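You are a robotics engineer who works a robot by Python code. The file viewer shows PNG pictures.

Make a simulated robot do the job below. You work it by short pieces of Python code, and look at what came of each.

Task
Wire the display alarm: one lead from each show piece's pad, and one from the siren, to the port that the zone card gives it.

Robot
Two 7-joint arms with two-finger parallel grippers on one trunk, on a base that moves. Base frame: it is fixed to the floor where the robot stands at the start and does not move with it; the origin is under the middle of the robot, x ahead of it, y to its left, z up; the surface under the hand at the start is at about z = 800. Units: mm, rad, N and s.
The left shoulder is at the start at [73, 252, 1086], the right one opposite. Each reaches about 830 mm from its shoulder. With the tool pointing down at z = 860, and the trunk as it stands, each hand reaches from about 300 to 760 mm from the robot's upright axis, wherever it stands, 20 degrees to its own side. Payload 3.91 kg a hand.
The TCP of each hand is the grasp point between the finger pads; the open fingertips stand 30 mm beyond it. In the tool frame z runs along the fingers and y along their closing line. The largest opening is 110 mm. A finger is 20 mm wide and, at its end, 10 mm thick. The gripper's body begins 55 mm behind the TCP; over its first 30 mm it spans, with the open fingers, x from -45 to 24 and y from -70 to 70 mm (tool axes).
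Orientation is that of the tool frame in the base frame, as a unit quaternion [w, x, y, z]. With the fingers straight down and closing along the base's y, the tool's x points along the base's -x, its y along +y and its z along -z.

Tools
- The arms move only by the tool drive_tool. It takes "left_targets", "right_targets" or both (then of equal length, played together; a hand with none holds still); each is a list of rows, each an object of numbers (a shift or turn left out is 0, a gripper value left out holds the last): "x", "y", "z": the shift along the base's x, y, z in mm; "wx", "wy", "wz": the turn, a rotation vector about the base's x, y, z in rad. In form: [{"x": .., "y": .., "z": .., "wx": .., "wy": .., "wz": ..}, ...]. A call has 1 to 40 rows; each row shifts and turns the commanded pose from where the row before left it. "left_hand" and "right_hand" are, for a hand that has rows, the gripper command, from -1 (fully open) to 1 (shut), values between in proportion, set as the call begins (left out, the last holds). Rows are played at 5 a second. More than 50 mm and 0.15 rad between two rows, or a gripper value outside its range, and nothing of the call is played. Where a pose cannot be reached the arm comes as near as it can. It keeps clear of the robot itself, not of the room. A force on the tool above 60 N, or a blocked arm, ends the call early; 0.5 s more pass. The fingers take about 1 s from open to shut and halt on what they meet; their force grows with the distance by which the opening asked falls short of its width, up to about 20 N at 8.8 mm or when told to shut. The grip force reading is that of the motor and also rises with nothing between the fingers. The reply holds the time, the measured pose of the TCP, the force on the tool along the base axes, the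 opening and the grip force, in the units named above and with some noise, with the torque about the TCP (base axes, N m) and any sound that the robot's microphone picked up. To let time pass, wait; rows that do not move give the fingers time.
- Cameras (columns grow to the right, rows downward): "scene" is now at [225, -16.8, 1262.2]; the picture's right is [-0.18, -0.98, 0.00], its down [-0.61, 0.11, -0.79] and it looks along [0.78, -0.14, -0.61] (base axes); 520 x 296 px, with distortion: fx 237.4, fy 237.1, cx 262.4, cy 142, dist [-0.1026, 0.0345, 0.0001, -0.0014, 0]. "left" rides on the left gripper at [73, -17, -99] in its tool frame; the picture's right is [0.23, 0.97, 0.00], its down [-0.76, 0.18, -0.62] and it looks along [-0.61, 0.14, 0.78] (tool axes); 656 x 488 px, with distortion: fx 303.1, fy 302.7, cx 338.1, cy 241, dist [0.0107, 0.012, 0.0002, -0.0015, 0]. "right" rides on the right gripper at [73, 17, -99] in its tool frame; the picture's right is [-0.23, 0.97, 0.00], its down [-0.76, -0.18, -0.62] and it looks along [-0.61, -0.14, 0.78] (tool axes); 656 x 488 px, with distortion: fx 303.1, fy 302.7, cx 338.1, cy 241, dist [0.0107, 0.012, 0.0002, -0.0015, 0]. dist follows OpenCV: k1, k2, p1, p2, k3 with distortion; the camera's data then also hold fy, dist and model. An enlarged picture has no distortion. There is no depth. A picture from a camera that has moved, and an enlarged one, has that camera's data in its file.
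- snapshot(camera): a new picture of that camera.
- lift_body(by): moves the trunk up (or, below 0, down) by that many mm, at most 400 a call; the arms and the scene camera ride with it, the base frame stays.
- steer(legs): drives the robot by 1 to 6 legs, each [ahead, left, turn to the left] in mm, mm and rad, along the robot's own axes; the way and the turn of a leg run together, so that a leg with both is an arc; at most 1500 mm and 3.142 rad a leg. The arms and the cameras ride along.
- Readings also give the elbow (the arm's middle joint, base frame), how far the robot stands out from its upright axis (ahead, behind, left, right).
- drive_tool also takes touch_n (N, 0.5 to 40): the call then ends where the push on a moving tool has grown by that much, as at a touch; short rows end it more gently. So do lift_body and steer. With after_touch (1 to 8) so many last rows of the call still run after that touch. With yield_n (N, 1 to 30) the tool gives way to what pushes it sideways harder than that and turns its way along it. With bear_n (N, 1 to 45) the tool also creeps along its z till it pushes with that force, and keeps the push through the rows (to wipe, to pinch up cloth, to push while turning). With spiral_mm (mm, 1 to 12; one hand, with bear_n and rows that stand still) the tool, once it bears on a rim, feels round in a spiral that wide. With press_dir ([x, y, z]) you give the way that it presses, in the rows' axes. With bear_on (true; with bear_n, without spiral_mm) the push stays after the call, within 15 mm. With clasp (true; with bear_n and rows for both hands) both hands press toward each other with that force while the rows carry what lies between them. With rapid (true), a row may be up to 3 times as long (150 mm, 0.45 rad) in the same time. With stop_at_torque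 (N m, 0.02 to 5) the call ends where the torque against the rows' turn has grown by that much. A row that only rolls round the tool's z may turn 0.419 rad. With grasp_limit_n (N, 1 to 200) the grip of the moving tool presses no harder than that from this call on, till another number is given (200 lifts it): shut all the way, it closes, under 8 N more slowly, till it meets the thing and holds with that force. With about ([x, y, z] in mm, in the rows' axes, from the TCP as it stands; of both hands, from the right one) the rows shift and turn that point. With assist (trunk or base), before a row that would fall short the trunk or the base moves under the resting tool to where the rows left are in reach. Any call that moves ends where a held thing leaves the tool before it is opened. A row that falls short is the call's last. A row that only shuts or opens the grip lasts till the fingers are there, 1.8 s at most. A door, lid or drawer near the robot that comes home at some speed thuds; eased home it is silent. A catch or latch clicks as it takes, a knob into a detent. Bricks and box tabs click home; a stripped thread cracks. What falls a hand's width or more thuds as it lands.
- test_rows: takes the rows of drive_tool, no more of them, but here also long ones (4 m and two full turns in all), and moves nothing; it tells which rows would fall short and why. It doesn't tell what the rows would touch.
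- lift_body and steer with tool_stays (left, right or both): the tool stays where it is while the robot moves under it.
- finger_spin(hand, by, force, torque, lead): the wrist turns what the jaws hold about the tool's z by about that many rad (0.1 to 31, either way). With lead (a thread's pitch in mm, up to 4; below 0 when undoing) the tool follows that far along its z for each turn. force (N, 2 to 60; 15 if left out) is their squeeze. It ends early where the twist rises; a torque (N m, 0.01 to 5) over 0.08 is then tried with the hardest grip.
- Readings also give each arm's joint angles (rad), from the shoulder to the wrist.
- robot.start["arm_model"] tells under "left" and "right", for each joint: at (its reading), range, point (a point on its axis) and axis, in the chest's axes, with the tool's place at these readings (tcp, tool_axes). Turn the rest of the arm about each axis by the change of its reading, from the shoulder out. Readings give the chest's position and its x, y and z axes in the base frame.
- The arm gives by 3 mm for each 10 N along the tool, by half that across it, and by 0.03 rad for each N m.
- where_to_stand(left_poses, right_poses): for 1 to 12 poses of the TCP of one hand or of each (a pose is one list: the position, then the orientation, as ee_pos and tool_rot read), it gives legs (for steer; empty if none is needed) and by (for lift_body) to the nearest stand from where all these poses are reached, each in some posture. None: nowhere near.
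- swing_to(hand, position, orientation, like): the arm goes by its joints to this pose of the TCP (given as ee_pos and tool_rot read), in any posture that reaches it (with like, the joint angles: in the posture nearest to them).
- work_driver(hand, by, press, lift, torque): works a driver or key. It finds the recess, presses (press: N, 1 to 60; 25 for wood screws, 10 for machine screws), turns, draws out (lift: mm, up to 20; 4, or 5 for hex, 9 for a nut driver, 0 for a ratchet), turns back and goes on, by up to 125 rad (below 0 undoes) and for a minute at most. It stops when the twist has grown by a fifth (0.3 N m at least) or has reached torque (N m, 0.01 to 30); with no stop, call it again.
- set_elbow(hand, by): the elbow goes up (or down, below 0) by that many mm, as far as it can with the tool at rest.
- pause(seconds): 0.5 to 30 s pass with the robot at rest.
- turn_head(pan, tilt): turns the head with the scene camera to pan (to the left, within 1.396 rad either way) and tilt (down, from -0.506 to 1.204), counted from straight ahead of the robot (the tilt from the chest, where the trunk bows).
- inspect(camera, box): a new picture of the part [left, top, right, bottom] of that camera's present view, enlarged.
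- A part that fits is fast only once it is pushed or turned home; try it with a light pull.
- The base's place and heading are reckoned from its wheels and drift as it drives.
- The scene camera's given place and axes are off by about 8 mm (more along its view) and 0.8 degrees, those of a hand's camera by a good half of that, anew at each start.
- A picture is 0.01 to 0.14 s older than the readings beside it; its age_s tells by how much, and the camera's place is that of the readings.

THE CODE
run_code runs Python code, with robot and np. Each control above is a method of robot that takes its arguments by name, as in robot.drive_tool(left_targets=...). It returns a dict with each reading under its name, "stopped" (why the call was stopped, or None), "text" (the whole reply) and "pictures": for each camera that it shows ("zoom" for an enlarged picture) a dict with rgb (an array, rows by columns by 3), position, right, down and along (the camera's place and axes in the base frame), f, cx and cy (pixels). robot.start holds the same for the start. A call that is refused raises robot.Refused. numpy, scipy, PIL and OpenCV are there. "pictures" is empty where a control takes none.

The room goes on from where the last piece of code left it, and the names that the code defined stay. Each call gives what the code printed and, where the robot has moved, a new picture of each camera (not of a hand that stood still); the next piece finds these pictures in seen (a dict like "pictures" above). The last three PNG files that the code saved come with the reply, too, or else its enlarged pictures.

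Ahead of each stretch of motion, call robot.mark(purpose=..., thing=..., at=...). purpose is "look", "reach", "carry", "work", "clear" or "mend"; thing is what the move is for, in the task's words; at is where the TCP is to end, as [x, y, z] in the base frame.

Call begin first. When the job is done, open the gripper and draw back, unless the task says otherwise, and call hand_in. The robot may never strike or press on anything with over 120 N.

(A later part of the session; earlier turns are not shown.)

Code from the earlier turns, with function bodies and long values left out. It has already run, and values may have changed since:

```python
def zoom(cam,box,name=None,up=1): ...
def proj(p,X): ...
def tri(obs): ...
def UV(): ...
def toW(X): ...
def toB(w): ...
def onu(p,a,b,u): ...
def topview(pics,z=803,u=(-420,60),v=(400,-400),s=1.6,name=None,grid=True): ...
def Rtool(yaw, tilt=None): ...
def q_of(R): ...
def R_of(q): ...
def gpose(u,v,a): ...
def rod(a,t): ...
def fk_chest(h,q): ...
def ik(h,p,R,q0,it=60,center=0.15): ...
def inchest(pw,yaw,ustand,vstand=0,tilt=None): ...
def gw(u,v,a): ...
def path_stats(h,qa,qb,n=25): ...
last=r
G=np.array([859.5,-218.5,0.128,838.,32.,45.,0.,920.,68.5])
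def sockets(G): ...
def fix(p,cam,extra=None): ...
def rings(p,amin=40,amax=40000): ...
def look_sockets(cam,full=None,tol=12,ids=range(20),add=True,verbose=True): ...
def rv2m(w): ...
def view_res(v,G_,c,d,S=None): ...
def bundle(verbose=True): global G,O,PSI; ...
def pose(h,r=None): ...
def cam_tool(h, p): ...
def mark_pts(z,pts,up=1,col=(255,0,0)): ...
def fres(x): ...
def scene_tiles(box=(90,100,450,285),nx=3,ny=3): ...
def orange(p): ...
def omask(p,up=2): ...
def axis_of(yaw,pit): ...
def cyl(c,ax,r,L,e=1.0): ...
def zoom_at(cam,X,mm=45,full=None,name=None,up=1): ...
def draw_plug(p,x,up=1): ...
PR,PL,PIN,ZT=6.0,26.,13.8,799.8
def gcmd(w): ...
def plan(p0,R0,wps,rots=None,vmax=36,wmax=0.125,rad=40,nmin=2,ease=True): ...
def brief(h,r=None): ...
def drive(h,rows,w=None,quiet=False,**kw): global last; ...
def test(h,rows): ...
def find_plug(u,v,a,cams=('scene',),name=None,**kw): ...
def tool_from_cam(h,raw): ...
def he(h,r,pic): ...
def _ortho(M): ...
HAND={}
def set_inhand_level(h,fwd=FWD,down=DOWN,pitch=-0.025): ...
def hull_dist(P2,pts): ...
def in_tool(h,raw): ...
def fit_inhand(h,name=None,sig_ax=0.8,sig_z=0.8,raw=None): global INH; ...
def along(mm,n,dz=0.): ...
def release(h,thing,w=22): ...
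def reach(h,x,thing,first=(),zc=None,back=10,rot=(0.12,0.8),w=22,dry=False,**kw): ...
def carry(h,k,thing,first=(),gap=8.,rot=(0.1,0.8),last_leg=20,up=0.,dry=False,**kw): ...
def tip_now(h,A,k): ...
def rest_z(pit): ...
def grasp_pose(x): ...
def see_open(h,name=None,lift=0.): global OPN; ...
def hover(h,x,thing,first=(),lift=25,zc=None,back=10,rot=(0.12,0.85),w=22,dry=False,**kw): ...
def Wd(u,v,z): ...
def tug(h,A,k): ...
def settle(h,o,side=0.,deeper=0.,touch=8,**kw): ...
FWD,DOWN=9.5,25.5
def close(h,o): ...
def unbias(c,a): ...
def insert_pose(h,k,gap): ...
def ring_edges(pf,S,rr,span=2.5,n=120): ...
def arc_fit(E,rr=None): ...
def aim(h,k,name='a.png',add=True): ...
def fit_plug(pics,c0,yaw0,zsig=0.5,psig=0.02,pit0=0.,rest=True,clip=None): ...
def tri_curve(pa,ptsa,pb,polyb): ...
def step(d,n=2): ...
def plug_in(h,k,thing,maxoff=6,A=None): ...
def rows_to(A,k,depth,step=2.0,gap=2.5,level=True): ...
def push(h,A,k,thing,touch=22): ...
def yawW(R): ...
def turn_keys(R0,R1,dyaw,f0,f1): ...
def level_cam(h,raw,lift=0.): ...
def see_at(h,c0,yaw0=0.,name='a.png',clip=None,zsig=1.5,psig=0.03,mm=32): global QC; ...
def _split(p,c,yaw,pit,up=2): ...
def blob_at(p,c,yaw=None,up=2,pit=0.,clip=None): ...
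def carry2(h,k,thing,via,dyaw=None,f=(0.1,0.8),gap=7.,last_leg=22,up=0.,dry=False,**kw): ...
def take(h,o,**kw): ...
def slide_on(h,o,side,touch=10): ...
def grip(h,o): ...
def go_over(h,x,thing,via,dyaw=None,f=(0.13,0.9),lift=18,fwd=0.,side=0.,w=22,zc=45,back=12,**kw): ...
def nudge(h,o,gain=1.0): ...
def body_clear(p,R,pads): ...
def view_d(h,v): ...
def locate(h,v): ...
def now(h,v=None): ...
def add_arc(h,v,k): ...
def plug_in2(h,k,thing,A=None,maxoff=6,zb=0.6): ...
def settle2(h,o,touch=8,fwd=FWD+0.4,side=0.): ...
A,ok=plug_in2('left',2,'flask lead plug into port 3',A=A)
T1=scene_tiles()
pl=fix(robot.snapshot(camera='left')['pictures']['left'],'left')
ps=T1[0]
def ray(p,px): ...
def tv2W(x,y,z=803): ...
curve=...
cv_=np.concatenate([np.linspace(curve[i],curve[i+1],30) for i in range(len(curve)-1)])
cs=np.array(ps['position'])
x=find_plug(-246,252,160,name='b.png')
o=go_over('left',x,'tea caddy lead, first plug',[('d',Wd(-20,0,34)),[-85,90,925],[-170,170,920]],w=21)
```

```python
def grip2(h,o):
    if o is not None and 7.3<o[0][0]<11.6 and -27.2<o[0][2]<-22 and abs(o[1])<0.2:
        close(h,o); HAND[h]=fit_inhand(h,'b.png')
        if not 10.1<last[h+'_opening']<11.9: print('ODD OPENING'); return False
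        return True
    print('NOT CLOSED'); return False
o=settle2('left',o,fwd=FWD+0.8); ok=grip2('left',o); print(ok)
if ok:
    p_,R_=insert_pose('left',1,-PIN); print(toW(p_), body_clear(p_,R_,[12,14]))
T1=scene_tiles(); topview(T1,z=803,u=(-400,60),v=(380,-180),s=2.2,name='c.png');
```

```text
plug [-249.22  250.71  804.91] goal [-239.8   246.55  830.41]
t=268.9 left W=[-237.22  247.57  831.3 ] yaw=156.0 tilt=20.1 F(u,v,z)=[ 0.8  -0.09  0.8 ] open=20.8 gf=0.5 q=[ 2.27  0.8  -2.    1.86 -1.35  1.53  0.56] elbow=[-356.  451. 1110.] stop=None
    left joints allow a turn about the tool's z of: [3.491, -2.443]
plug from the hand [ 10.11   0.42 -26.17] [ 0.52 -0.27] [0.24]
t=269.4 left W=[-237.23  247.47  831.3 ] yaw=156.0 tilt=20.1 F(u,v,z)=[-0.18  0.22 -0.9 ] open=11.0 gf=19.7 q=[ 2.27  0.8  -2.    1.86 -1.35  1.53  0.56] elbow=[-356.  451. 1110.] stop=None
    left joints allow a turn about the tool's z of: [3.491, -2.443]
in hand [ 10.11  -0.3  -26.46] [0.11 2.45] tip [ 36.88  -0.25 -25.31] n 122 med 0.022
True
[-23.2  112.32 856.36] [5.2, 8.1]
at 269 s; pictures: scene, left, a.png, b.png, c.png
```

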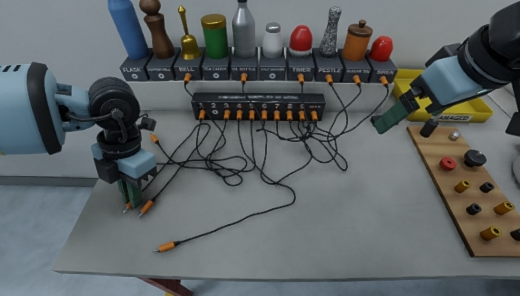

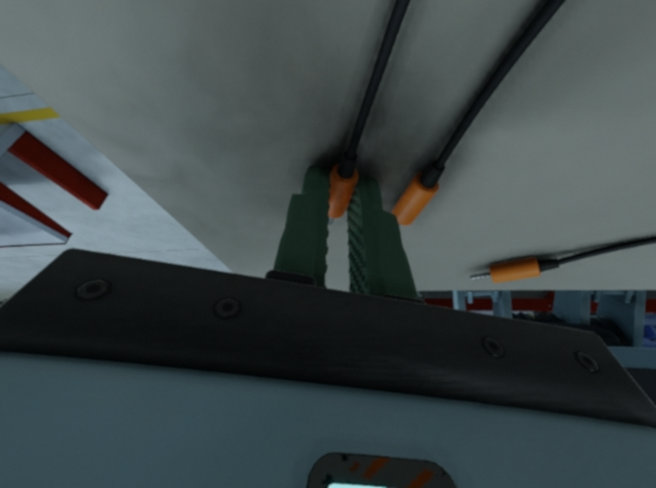

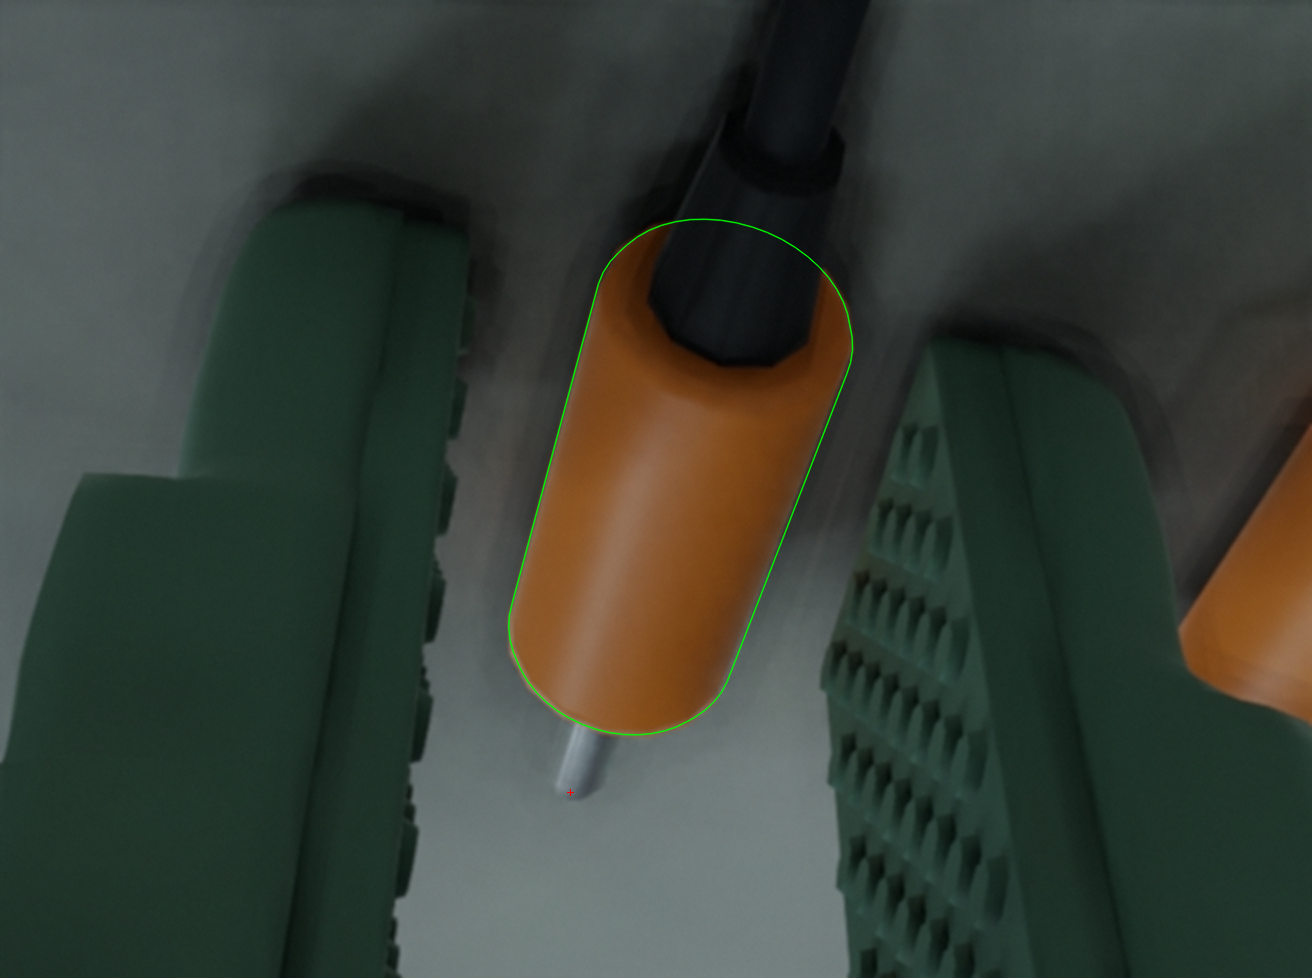

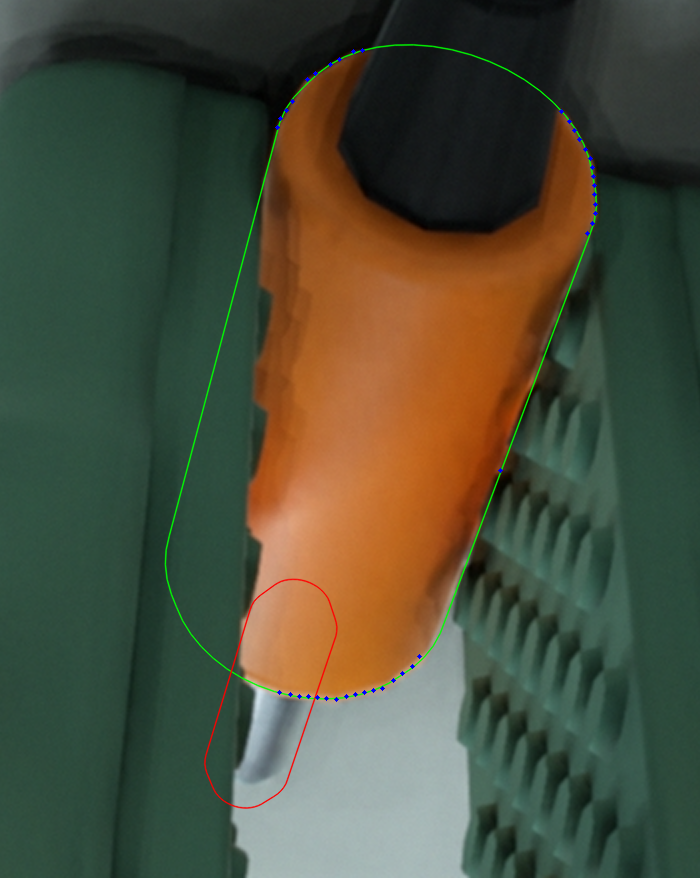

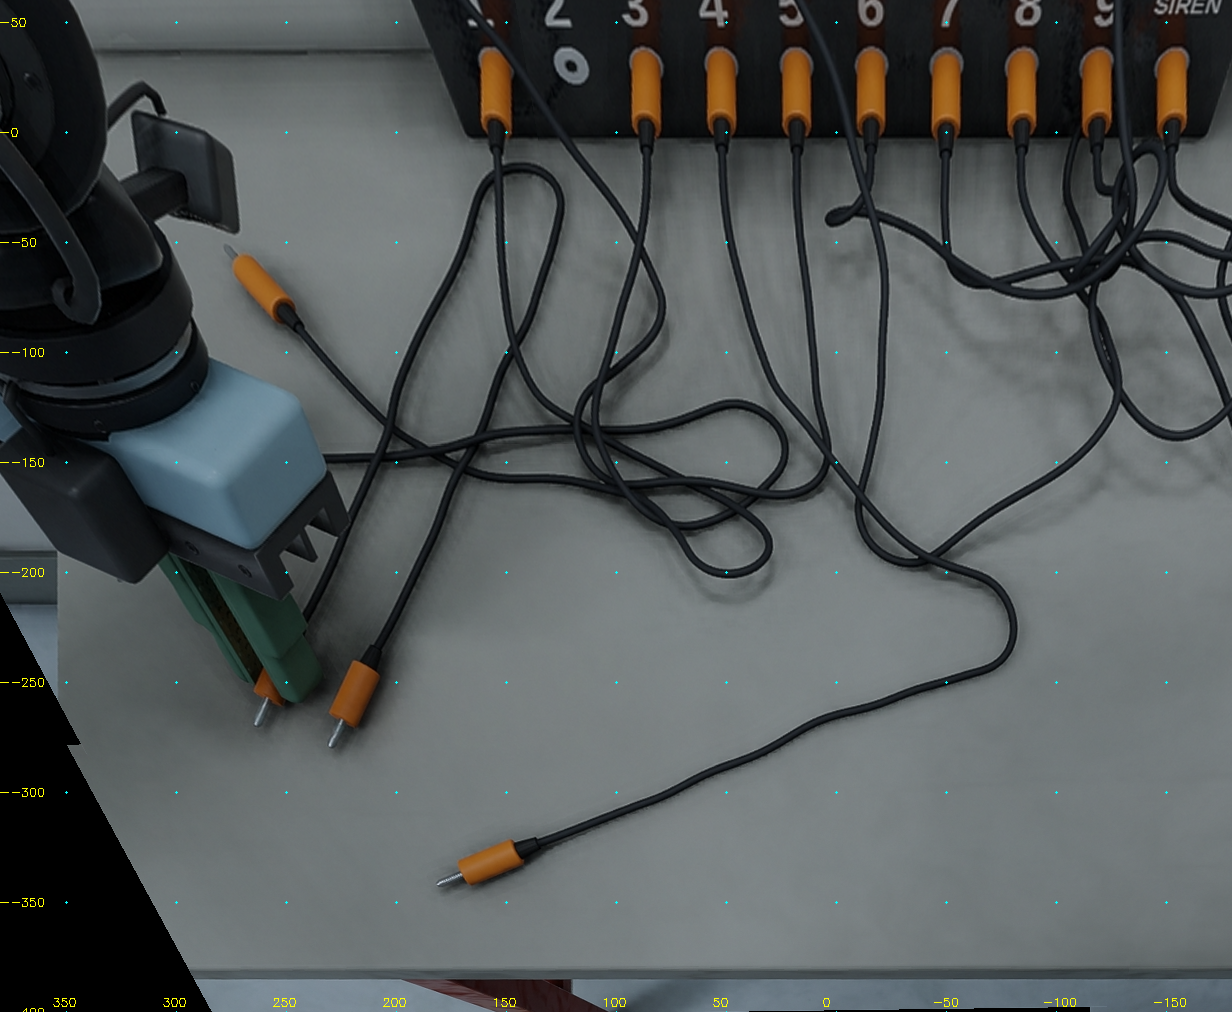

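```python
ok=carry2('left',1,'tea caddy lead, first plug to port 2',[('d',Wd(4,0,45)),[-185,205,900],[-118,128,905],[-60,97,890]],dyaw=np.radians(-156),f=(0.08,0.72),last_leg=2,up=9,rad=30)
if ok:
    A=aim('left',1)
    zoom('left',[200,60,480,320],'b.png',1.8)
```

```text
t=275.5 left W=[-46.49 114.15 854.4 ] yaw=-0.0 tilt=19.2 F(u,v,z)=[-0.13  0.62  0.8 ] open=11.0 gf=19.9 q=[ 2.2   0.44 -1.88  1.49 -1.77  1.14 -2.04] elbow=[-295.  352. 1107.] stop=None
    left joints allow a turn about the tool's z of: [0.873, -5.585]
aim [-45.   112.32 856.36]
in hand [ 10.54  -0.24 -26.83] [-0.15  3.25] tip [ 37.29  -0.31 -25.31] n 154 med 0.032
NO RINGS
tip-socket [-10.59   4.96  -4.12] axis yaw,pitch [-0.14  0.74] rings []
at 276 s; pictures: scene, left, a.png, b.png
```

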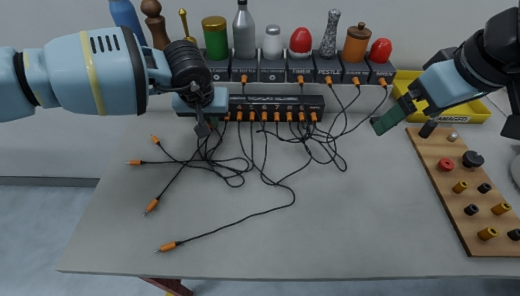

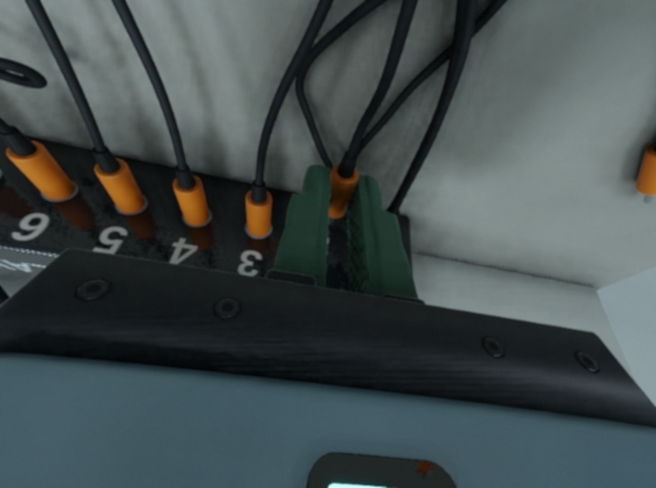

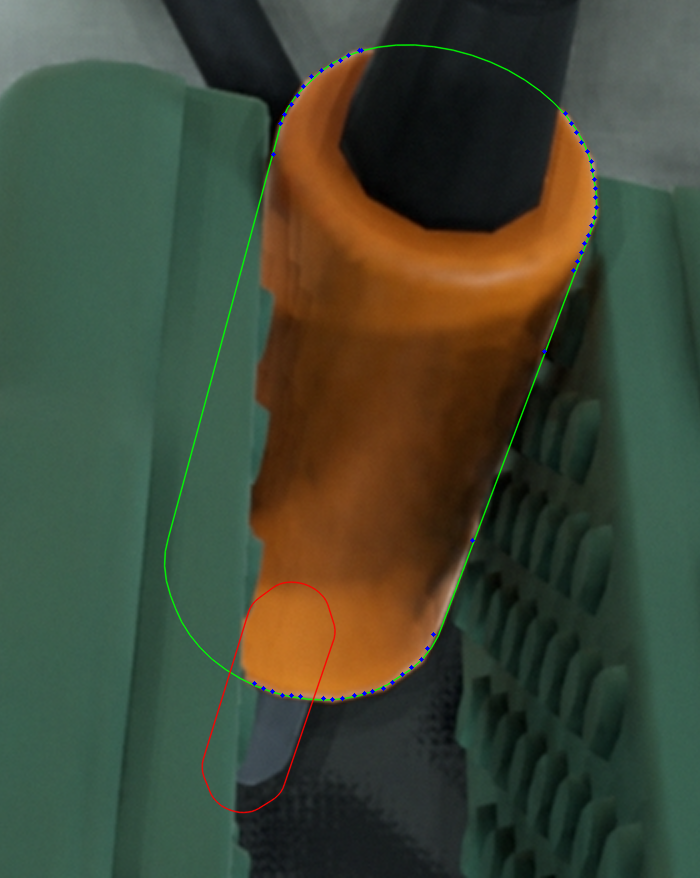

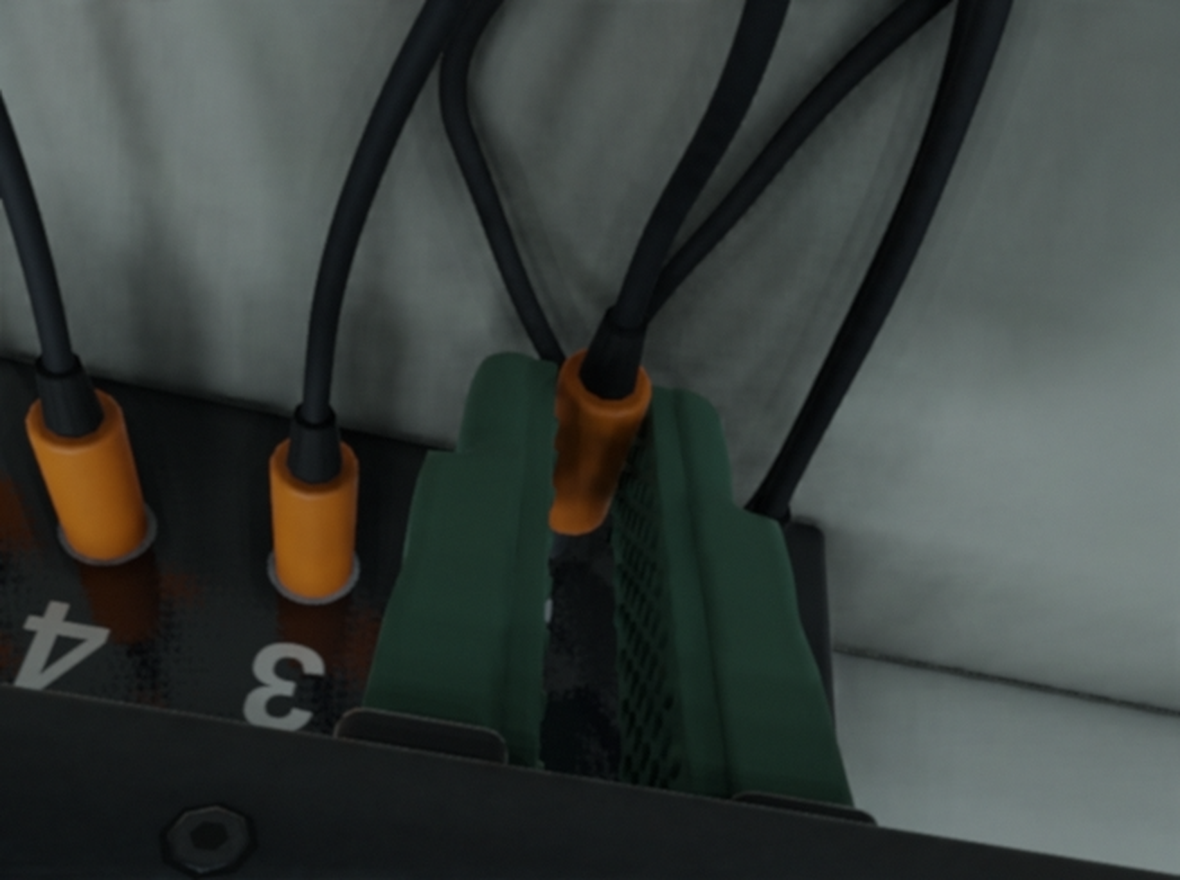

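```python
B=dict(A); B['tip']=A['tip']-np.array([0,0,0.6])
drive('left',rows_to(B,1,-5,gap=5)[:2])
A=aim('left',1,add=False)
zoom_at('left',sockets(G)[1],35,name='b.png',up=1.5);
```

```text
t=276.4 left W=[-38.33 109.73 858.2 ] yaw=-0.0 tilt=18.3 F(u,v,z)=[ 0.1  -0.01 -0.6 ] open=11.0 gf=20.4 q=[ 2.2   0.41 -1.87  1.44 -1.73  1.16 -2.07] elbow=[-291.  340. 1111.] stop=None
    left joints allow a turn about the tool's z of: [0.873, -5.585]
arc [ 0.52 -0.33] 45
in hand [ 10.55  -0.22 -26.85] [-0.12  3.21] tip [ 37.31  -0.27 -25.35] n 156 med 0.033
view corr [ 3.08 -1.25 -0.01] [0.   0.01 0.  ] rms 0.001 n 1
tip-socket [-2.38 -1.11  1.23] axis yaw,pitch [-0.09  0.05] rings [1]
at 276 s; pictures: scene, left, a.png, b.png
```

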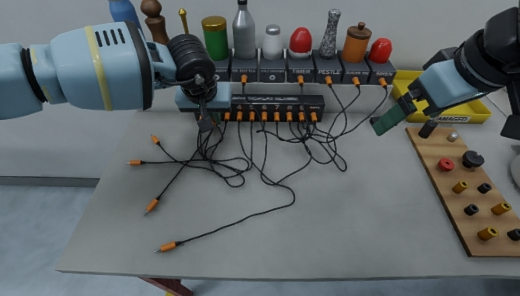

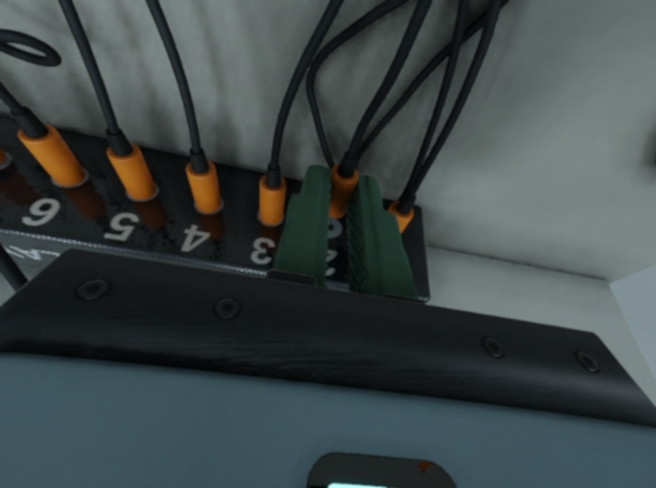

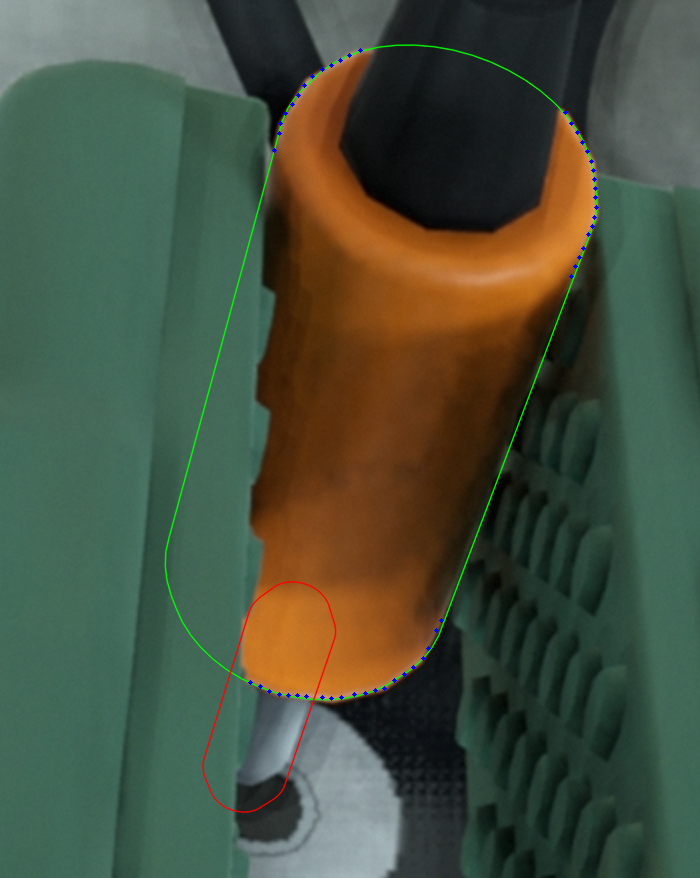

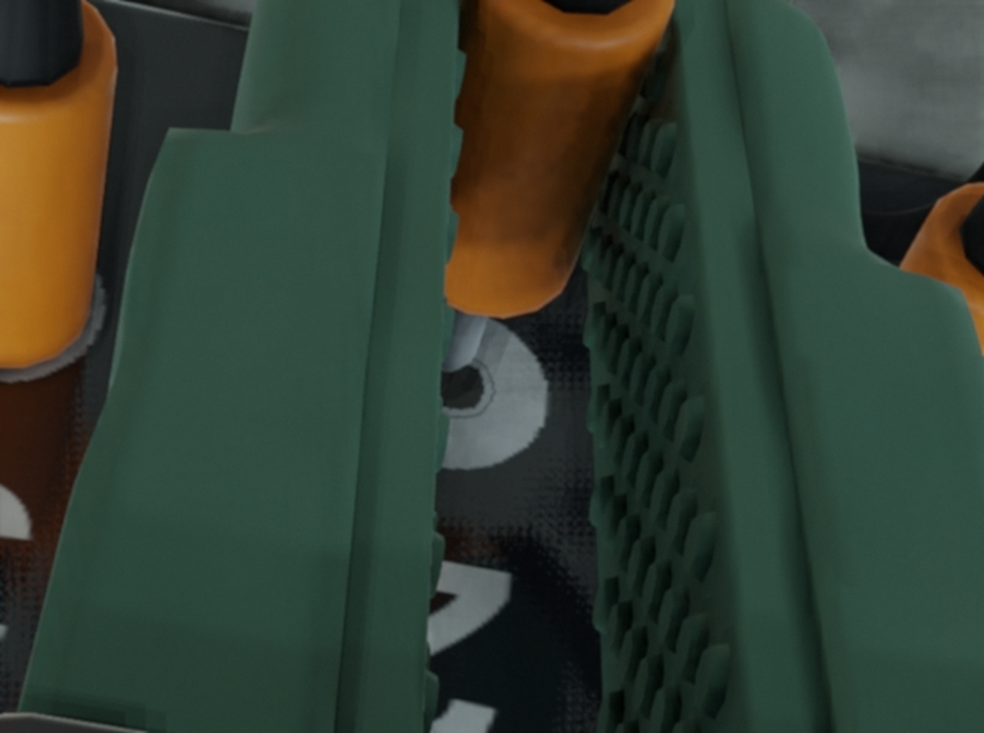

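```python
A,ok=plug_in2('left',1,'tea caddy lead plug into port 2',A=A,zb=0.9); print(ok)
zoom_at('left',sockets(G)[1],35,name='b.png',up=1.5);
T1=scene_tiles(); topview(T1,z=803,u=(-400,60),v=(380,-180),s=2.2,name='c.png');
```

```text
t=278.0 left W=[-29.02 110.22 858.5 ] yaw=0.0 tilt=18.0 F(u,v,z)=[-2.84  0.71 -0.6 ] open=11.0 gf=19.7 q=[ 2.19  0.39 -1.86  1.38 -1.72  1.16 -2.11] elbow=[-291.  335. 1109.] stop=None
    left joints allow a turn about the tool's z of: [0.873, -5.236]
tip-socket [ 6.49 -0.42  1.58] rings 0
t=279.3 left W=[-23.39 111.12 858.3 ] yaw=0.1 tilt=17.3 F(u,v,z)=[-15.98   3.86  -0.7 ] open=11.0 gf=19.7 q=[ 2.18  0.37 -1.85  1.32 -1.69  1.17 -2.16] elbow=[-284.  329. 1105.] stop=None
    left joints allow a turn about the tool's z of: [0.698, -5.236] | heard: snap
tip-socket [13.16 -0.1   1.26] rings 0
pull 1.5 N []
tip-socket [13.06 -0.96  0.73] rings 0
True
at 280 s; pictures: scene, left, b.png, c.png
```

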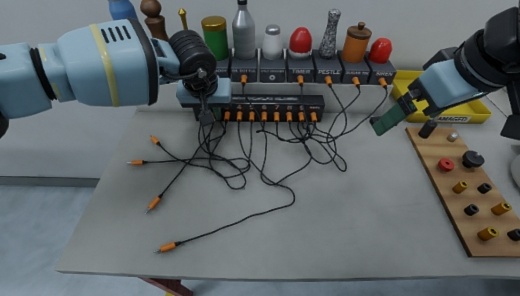

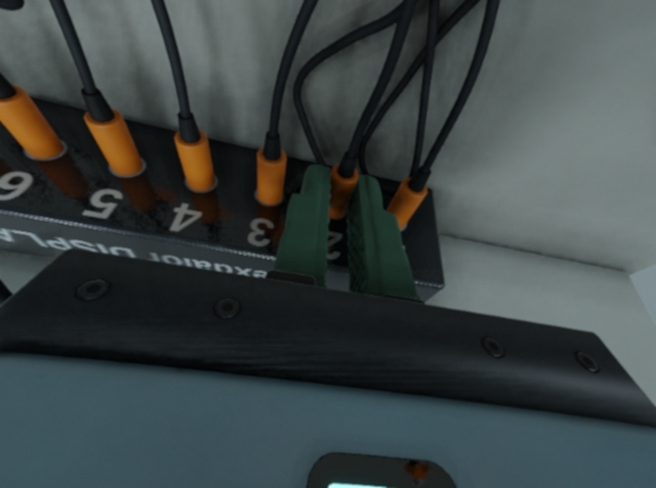

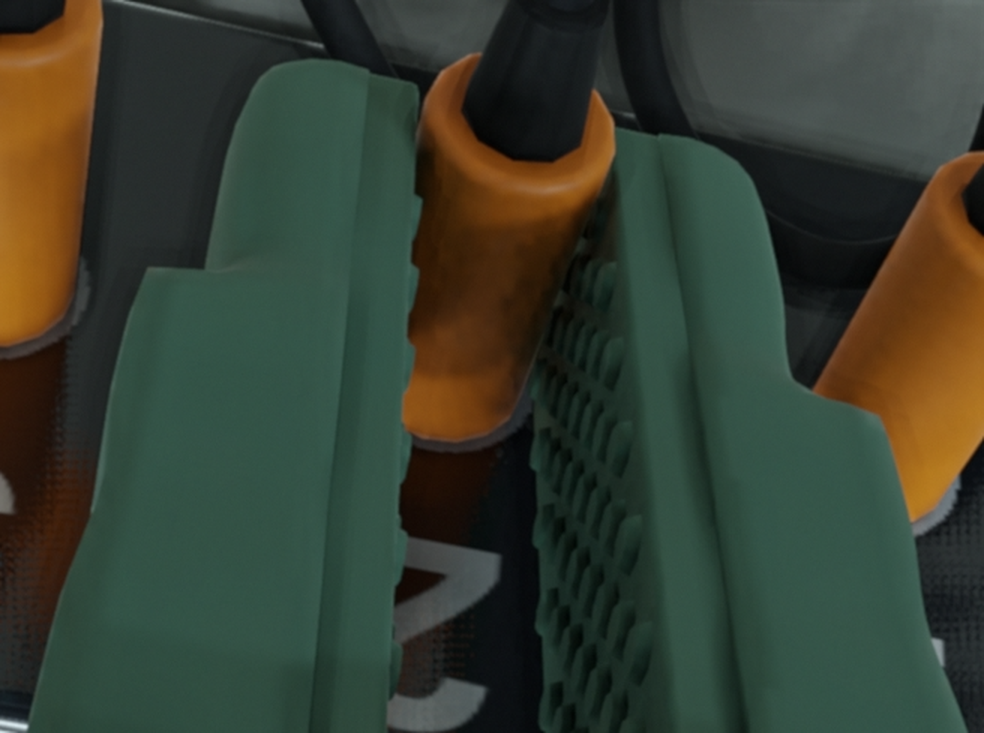

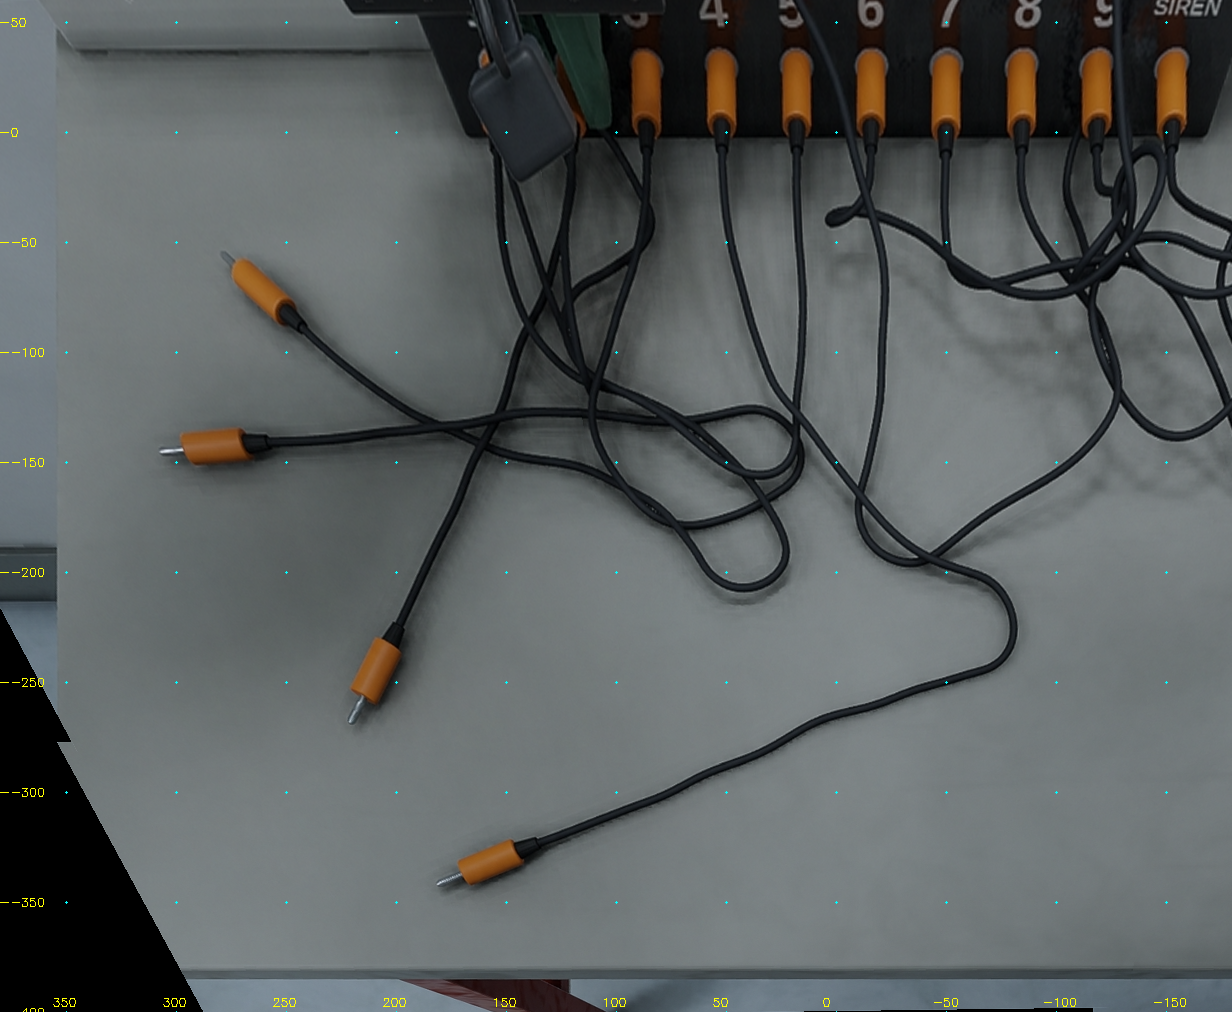

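```python
x=find_plug(-70,262,45,name='b.png')
if abs(x[4])<0.1: x[4]=0.
release('left','tea caddy lead plug',w=19)
o=go_over('left',x,'pepper mill lead, second plug',[('d',Wd(-22,0,32)),[-75,165,915]],w=22)
```

```text
plug [-74.76 258.73 805.56] [46.49 -3.93] [0.49]
t=283.5 left W=[-82.38 249.65 847.1 ] yaw=46.5 tilt=19.9 F(u,v,z)=[ 0.05 -0.51  1.4 ] open=21.8 gf=0.1 q=[ 2.27  0.66 -1.98  1.64 -1.82  1.33 -1.32] elbow=[-331.  413. 1120.] stop=None
    left joints allow a turn about the tool's z of: [1.571, -4.363]
aim [-81.3  251.84 848.3 ]
plug from the hand [ 11.53  -0.14 -43.04] [0.58 0.7 ] [0.17]
at 284 s; pictures: scene, left, b.png, a.png
```

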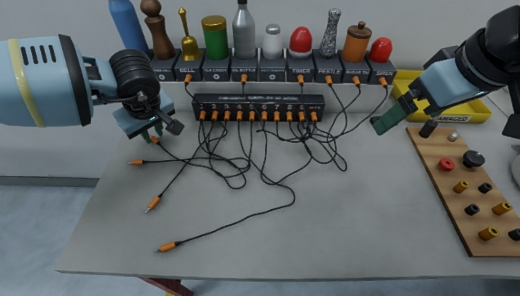

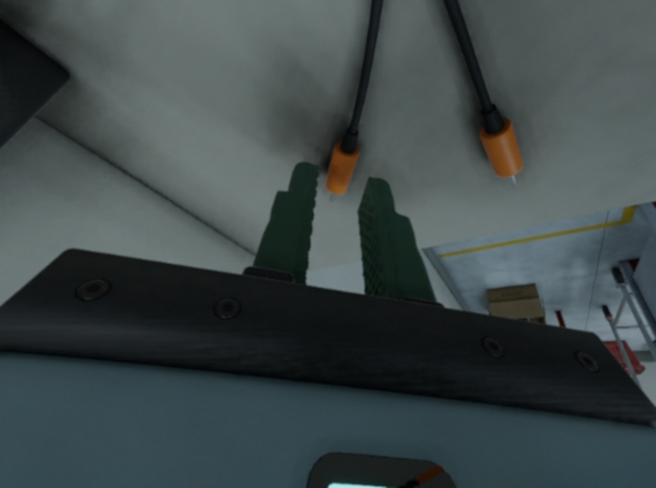

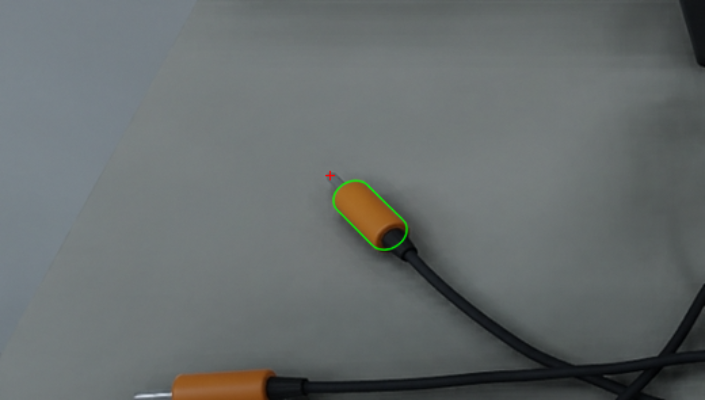

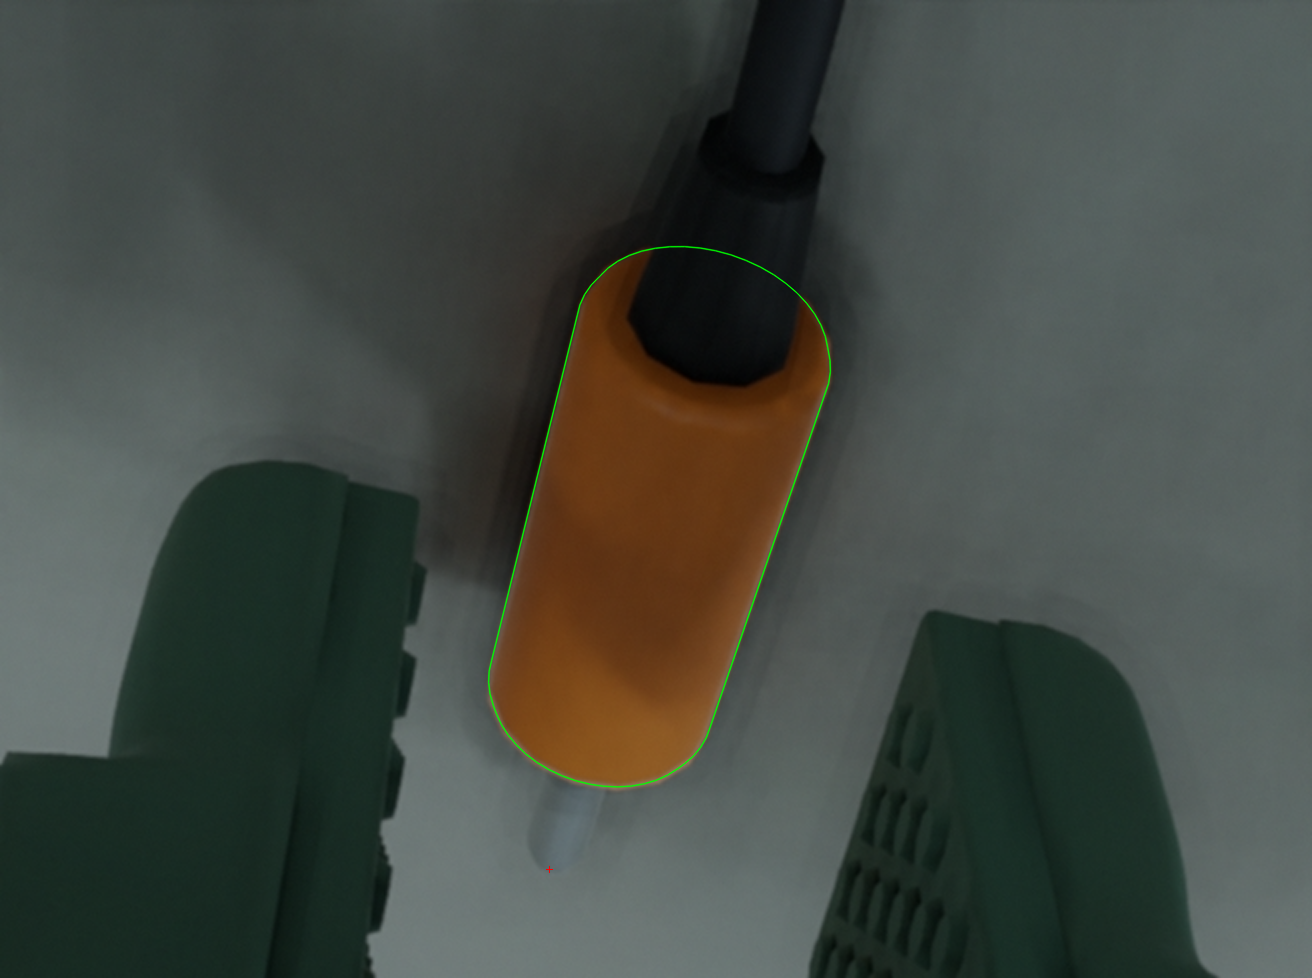

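```python
o=settle2('left',o,fwd=FWD+0.8); ok=grip2('left',o); print(ok)
if ok:
    p_,R_=insert_pose('left',11,-PIN); print(toW(p_), body_clear(p_,R_,[12,14]))
zoom_at('scene',toB([80,240,980]),170,name='c.png',up=2.4);
```

```text
plug [-74.38 257.89 804.05] goal [-81.43 250.39 829.55]
t=284.7 left W=[-81.59 249.47 830.9 ] yaw=46.6 tilt=20.3 F(u,v,z)=[-0.3   0.03  4.  ] open=21.8 gf=0.1 q=[ 2.23  0.65 -1.99  1.62 -1.84  1.3  -1.31] elbow=[-328.  412. 1111.] stop=None
    left joints allow a turn about the tool's z of: [1.745, -4.363]
plug from the hand [ 10.01  -0.06 -25.88] [ 0.6  -0.68] [0.21]
t=285.3 left W=[-81.72 249.18 830.9 ] yaw=46.6 tilt=20.3 F(u,v,z)=[-0.53  0.66  5.  ] open=11.0 gf=19.8 q=[ 2.23  0.65 -1.99  1.62 -1.84  1.3  -1.31] elbow=[-328.  412. 1111.] stop=None
    left joints allow a turn about the tool's z of: [1.745, -4.363]
in hand [ 10.45  -0.38 -26.15] [-0.61  1.49] tip [ 37.24  -0.66 -25.45] n 145 med 0.029
True
[ 15.95 241.86 939.93] [70.8, 151.8]
at 285 s; pictures: scene, left, a.png, b.png, c.png
```

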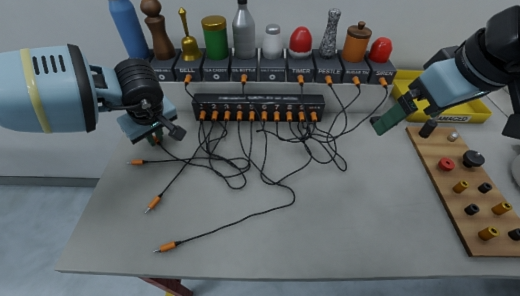

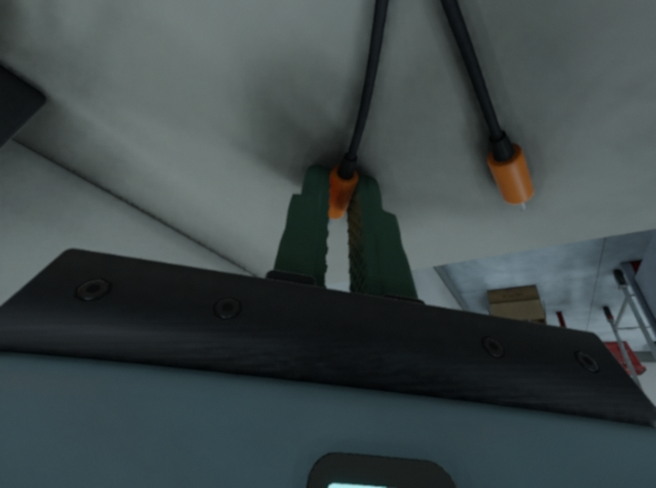

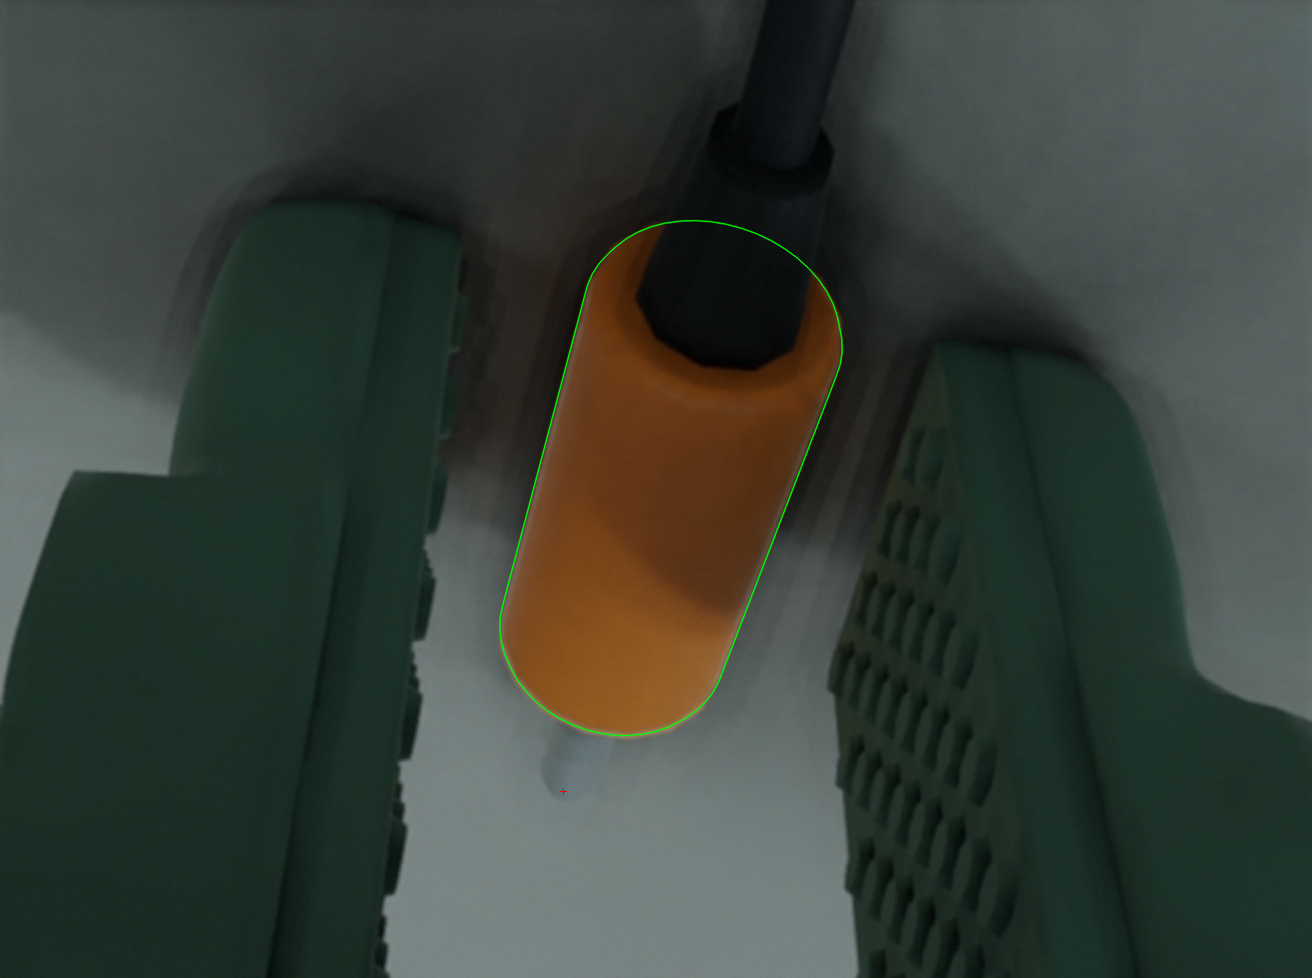

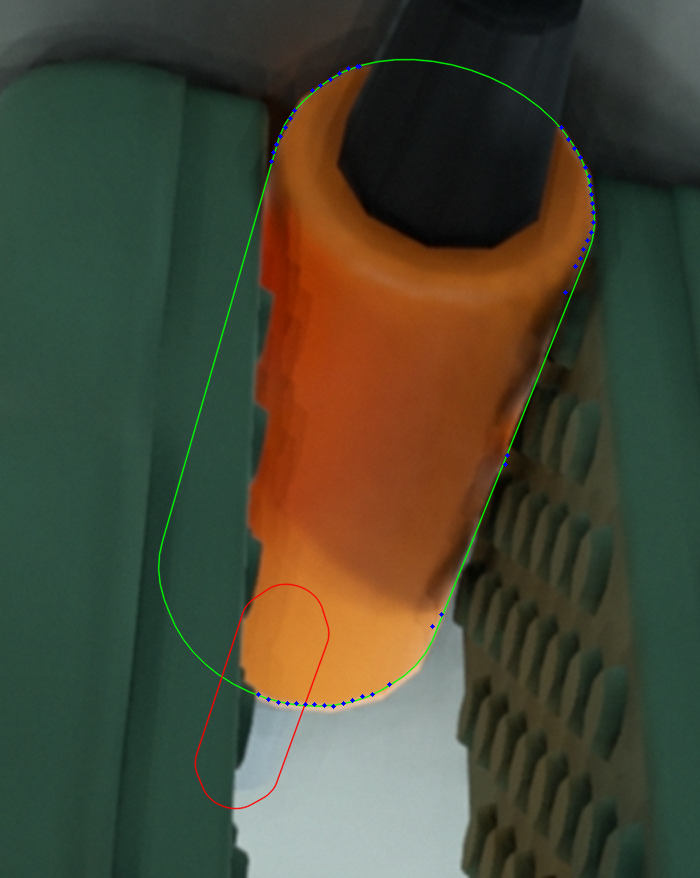

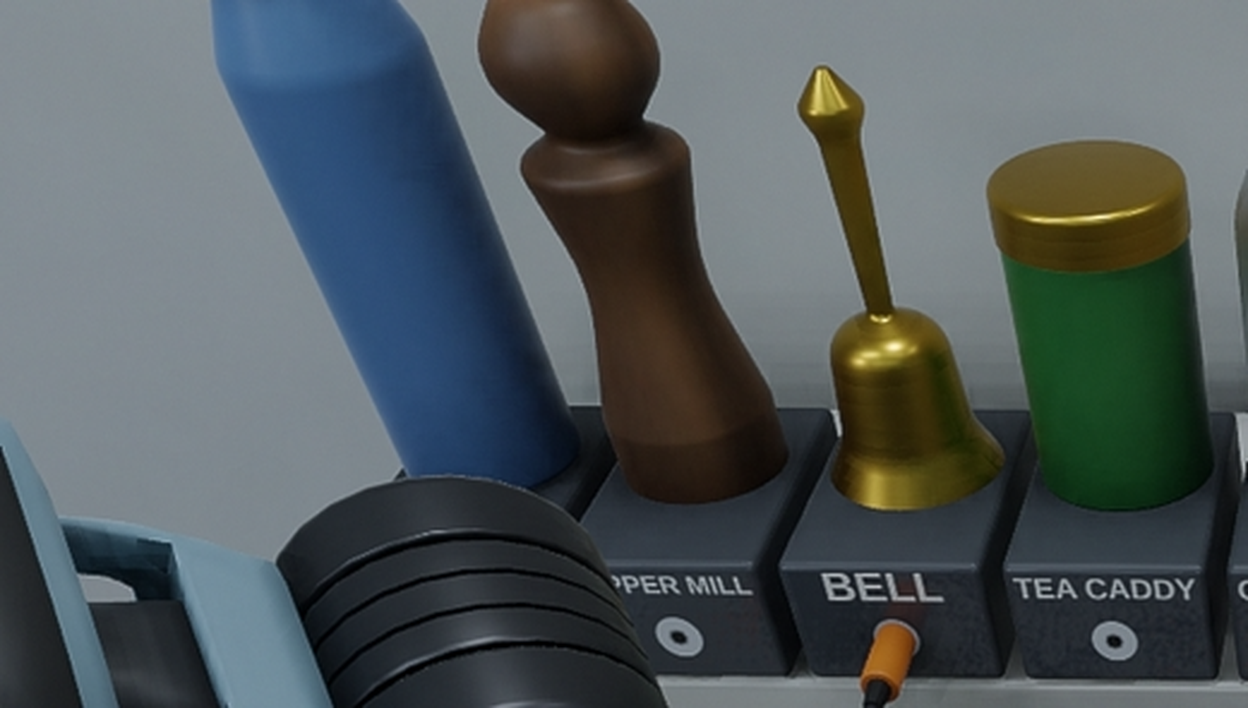

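```python
ok=carry2('left',11,'pepper mill lead, second plug to its pad',[('d',Wd(0,-1,45)),[-66,244,925]],dyaw=np.radians(-46),f=(0.1,0.65),vmax=28)
if ok:
    A=aim('left',11)
    T1=scene_tiles(); topview(T1,z=803,u=(-400,60),v=(380,-180),s=2.2,name='c.png');
```

```text
t=288.1 left W=[ -3.12 242.19 941.6 ] yaw=0.8 tilt=19.8 F(u,v,z)=[ 0.62 -0.77  0.  ] open=11.0 gf=20.5 q=[ 2.35  0.62 -1.87  1.34 -1.57  1.2  -2.41] elbow=[-327.  406. 1147.] stop=None
    left joints allow a turn about the tool's z of: [0.524, -5.411]
aim [ -5.85 241.86 939.93]
in hand [ 11.24  -0.21 -26.74] [-0.39  2.89] tip [ 38.    -0.39 -25.39] n 156 med 0.04
view corr [ 3.25 -1.55 -1.03] [ 0.    0.02 -0.04] rms 0.004 n 2
tip-socket [-4.65  2.38 -0.24] axis yaw,pitch [0.51 1.14] rings [10, 13]
at 288 s; pictures: scene, left, a.png, c.png
```

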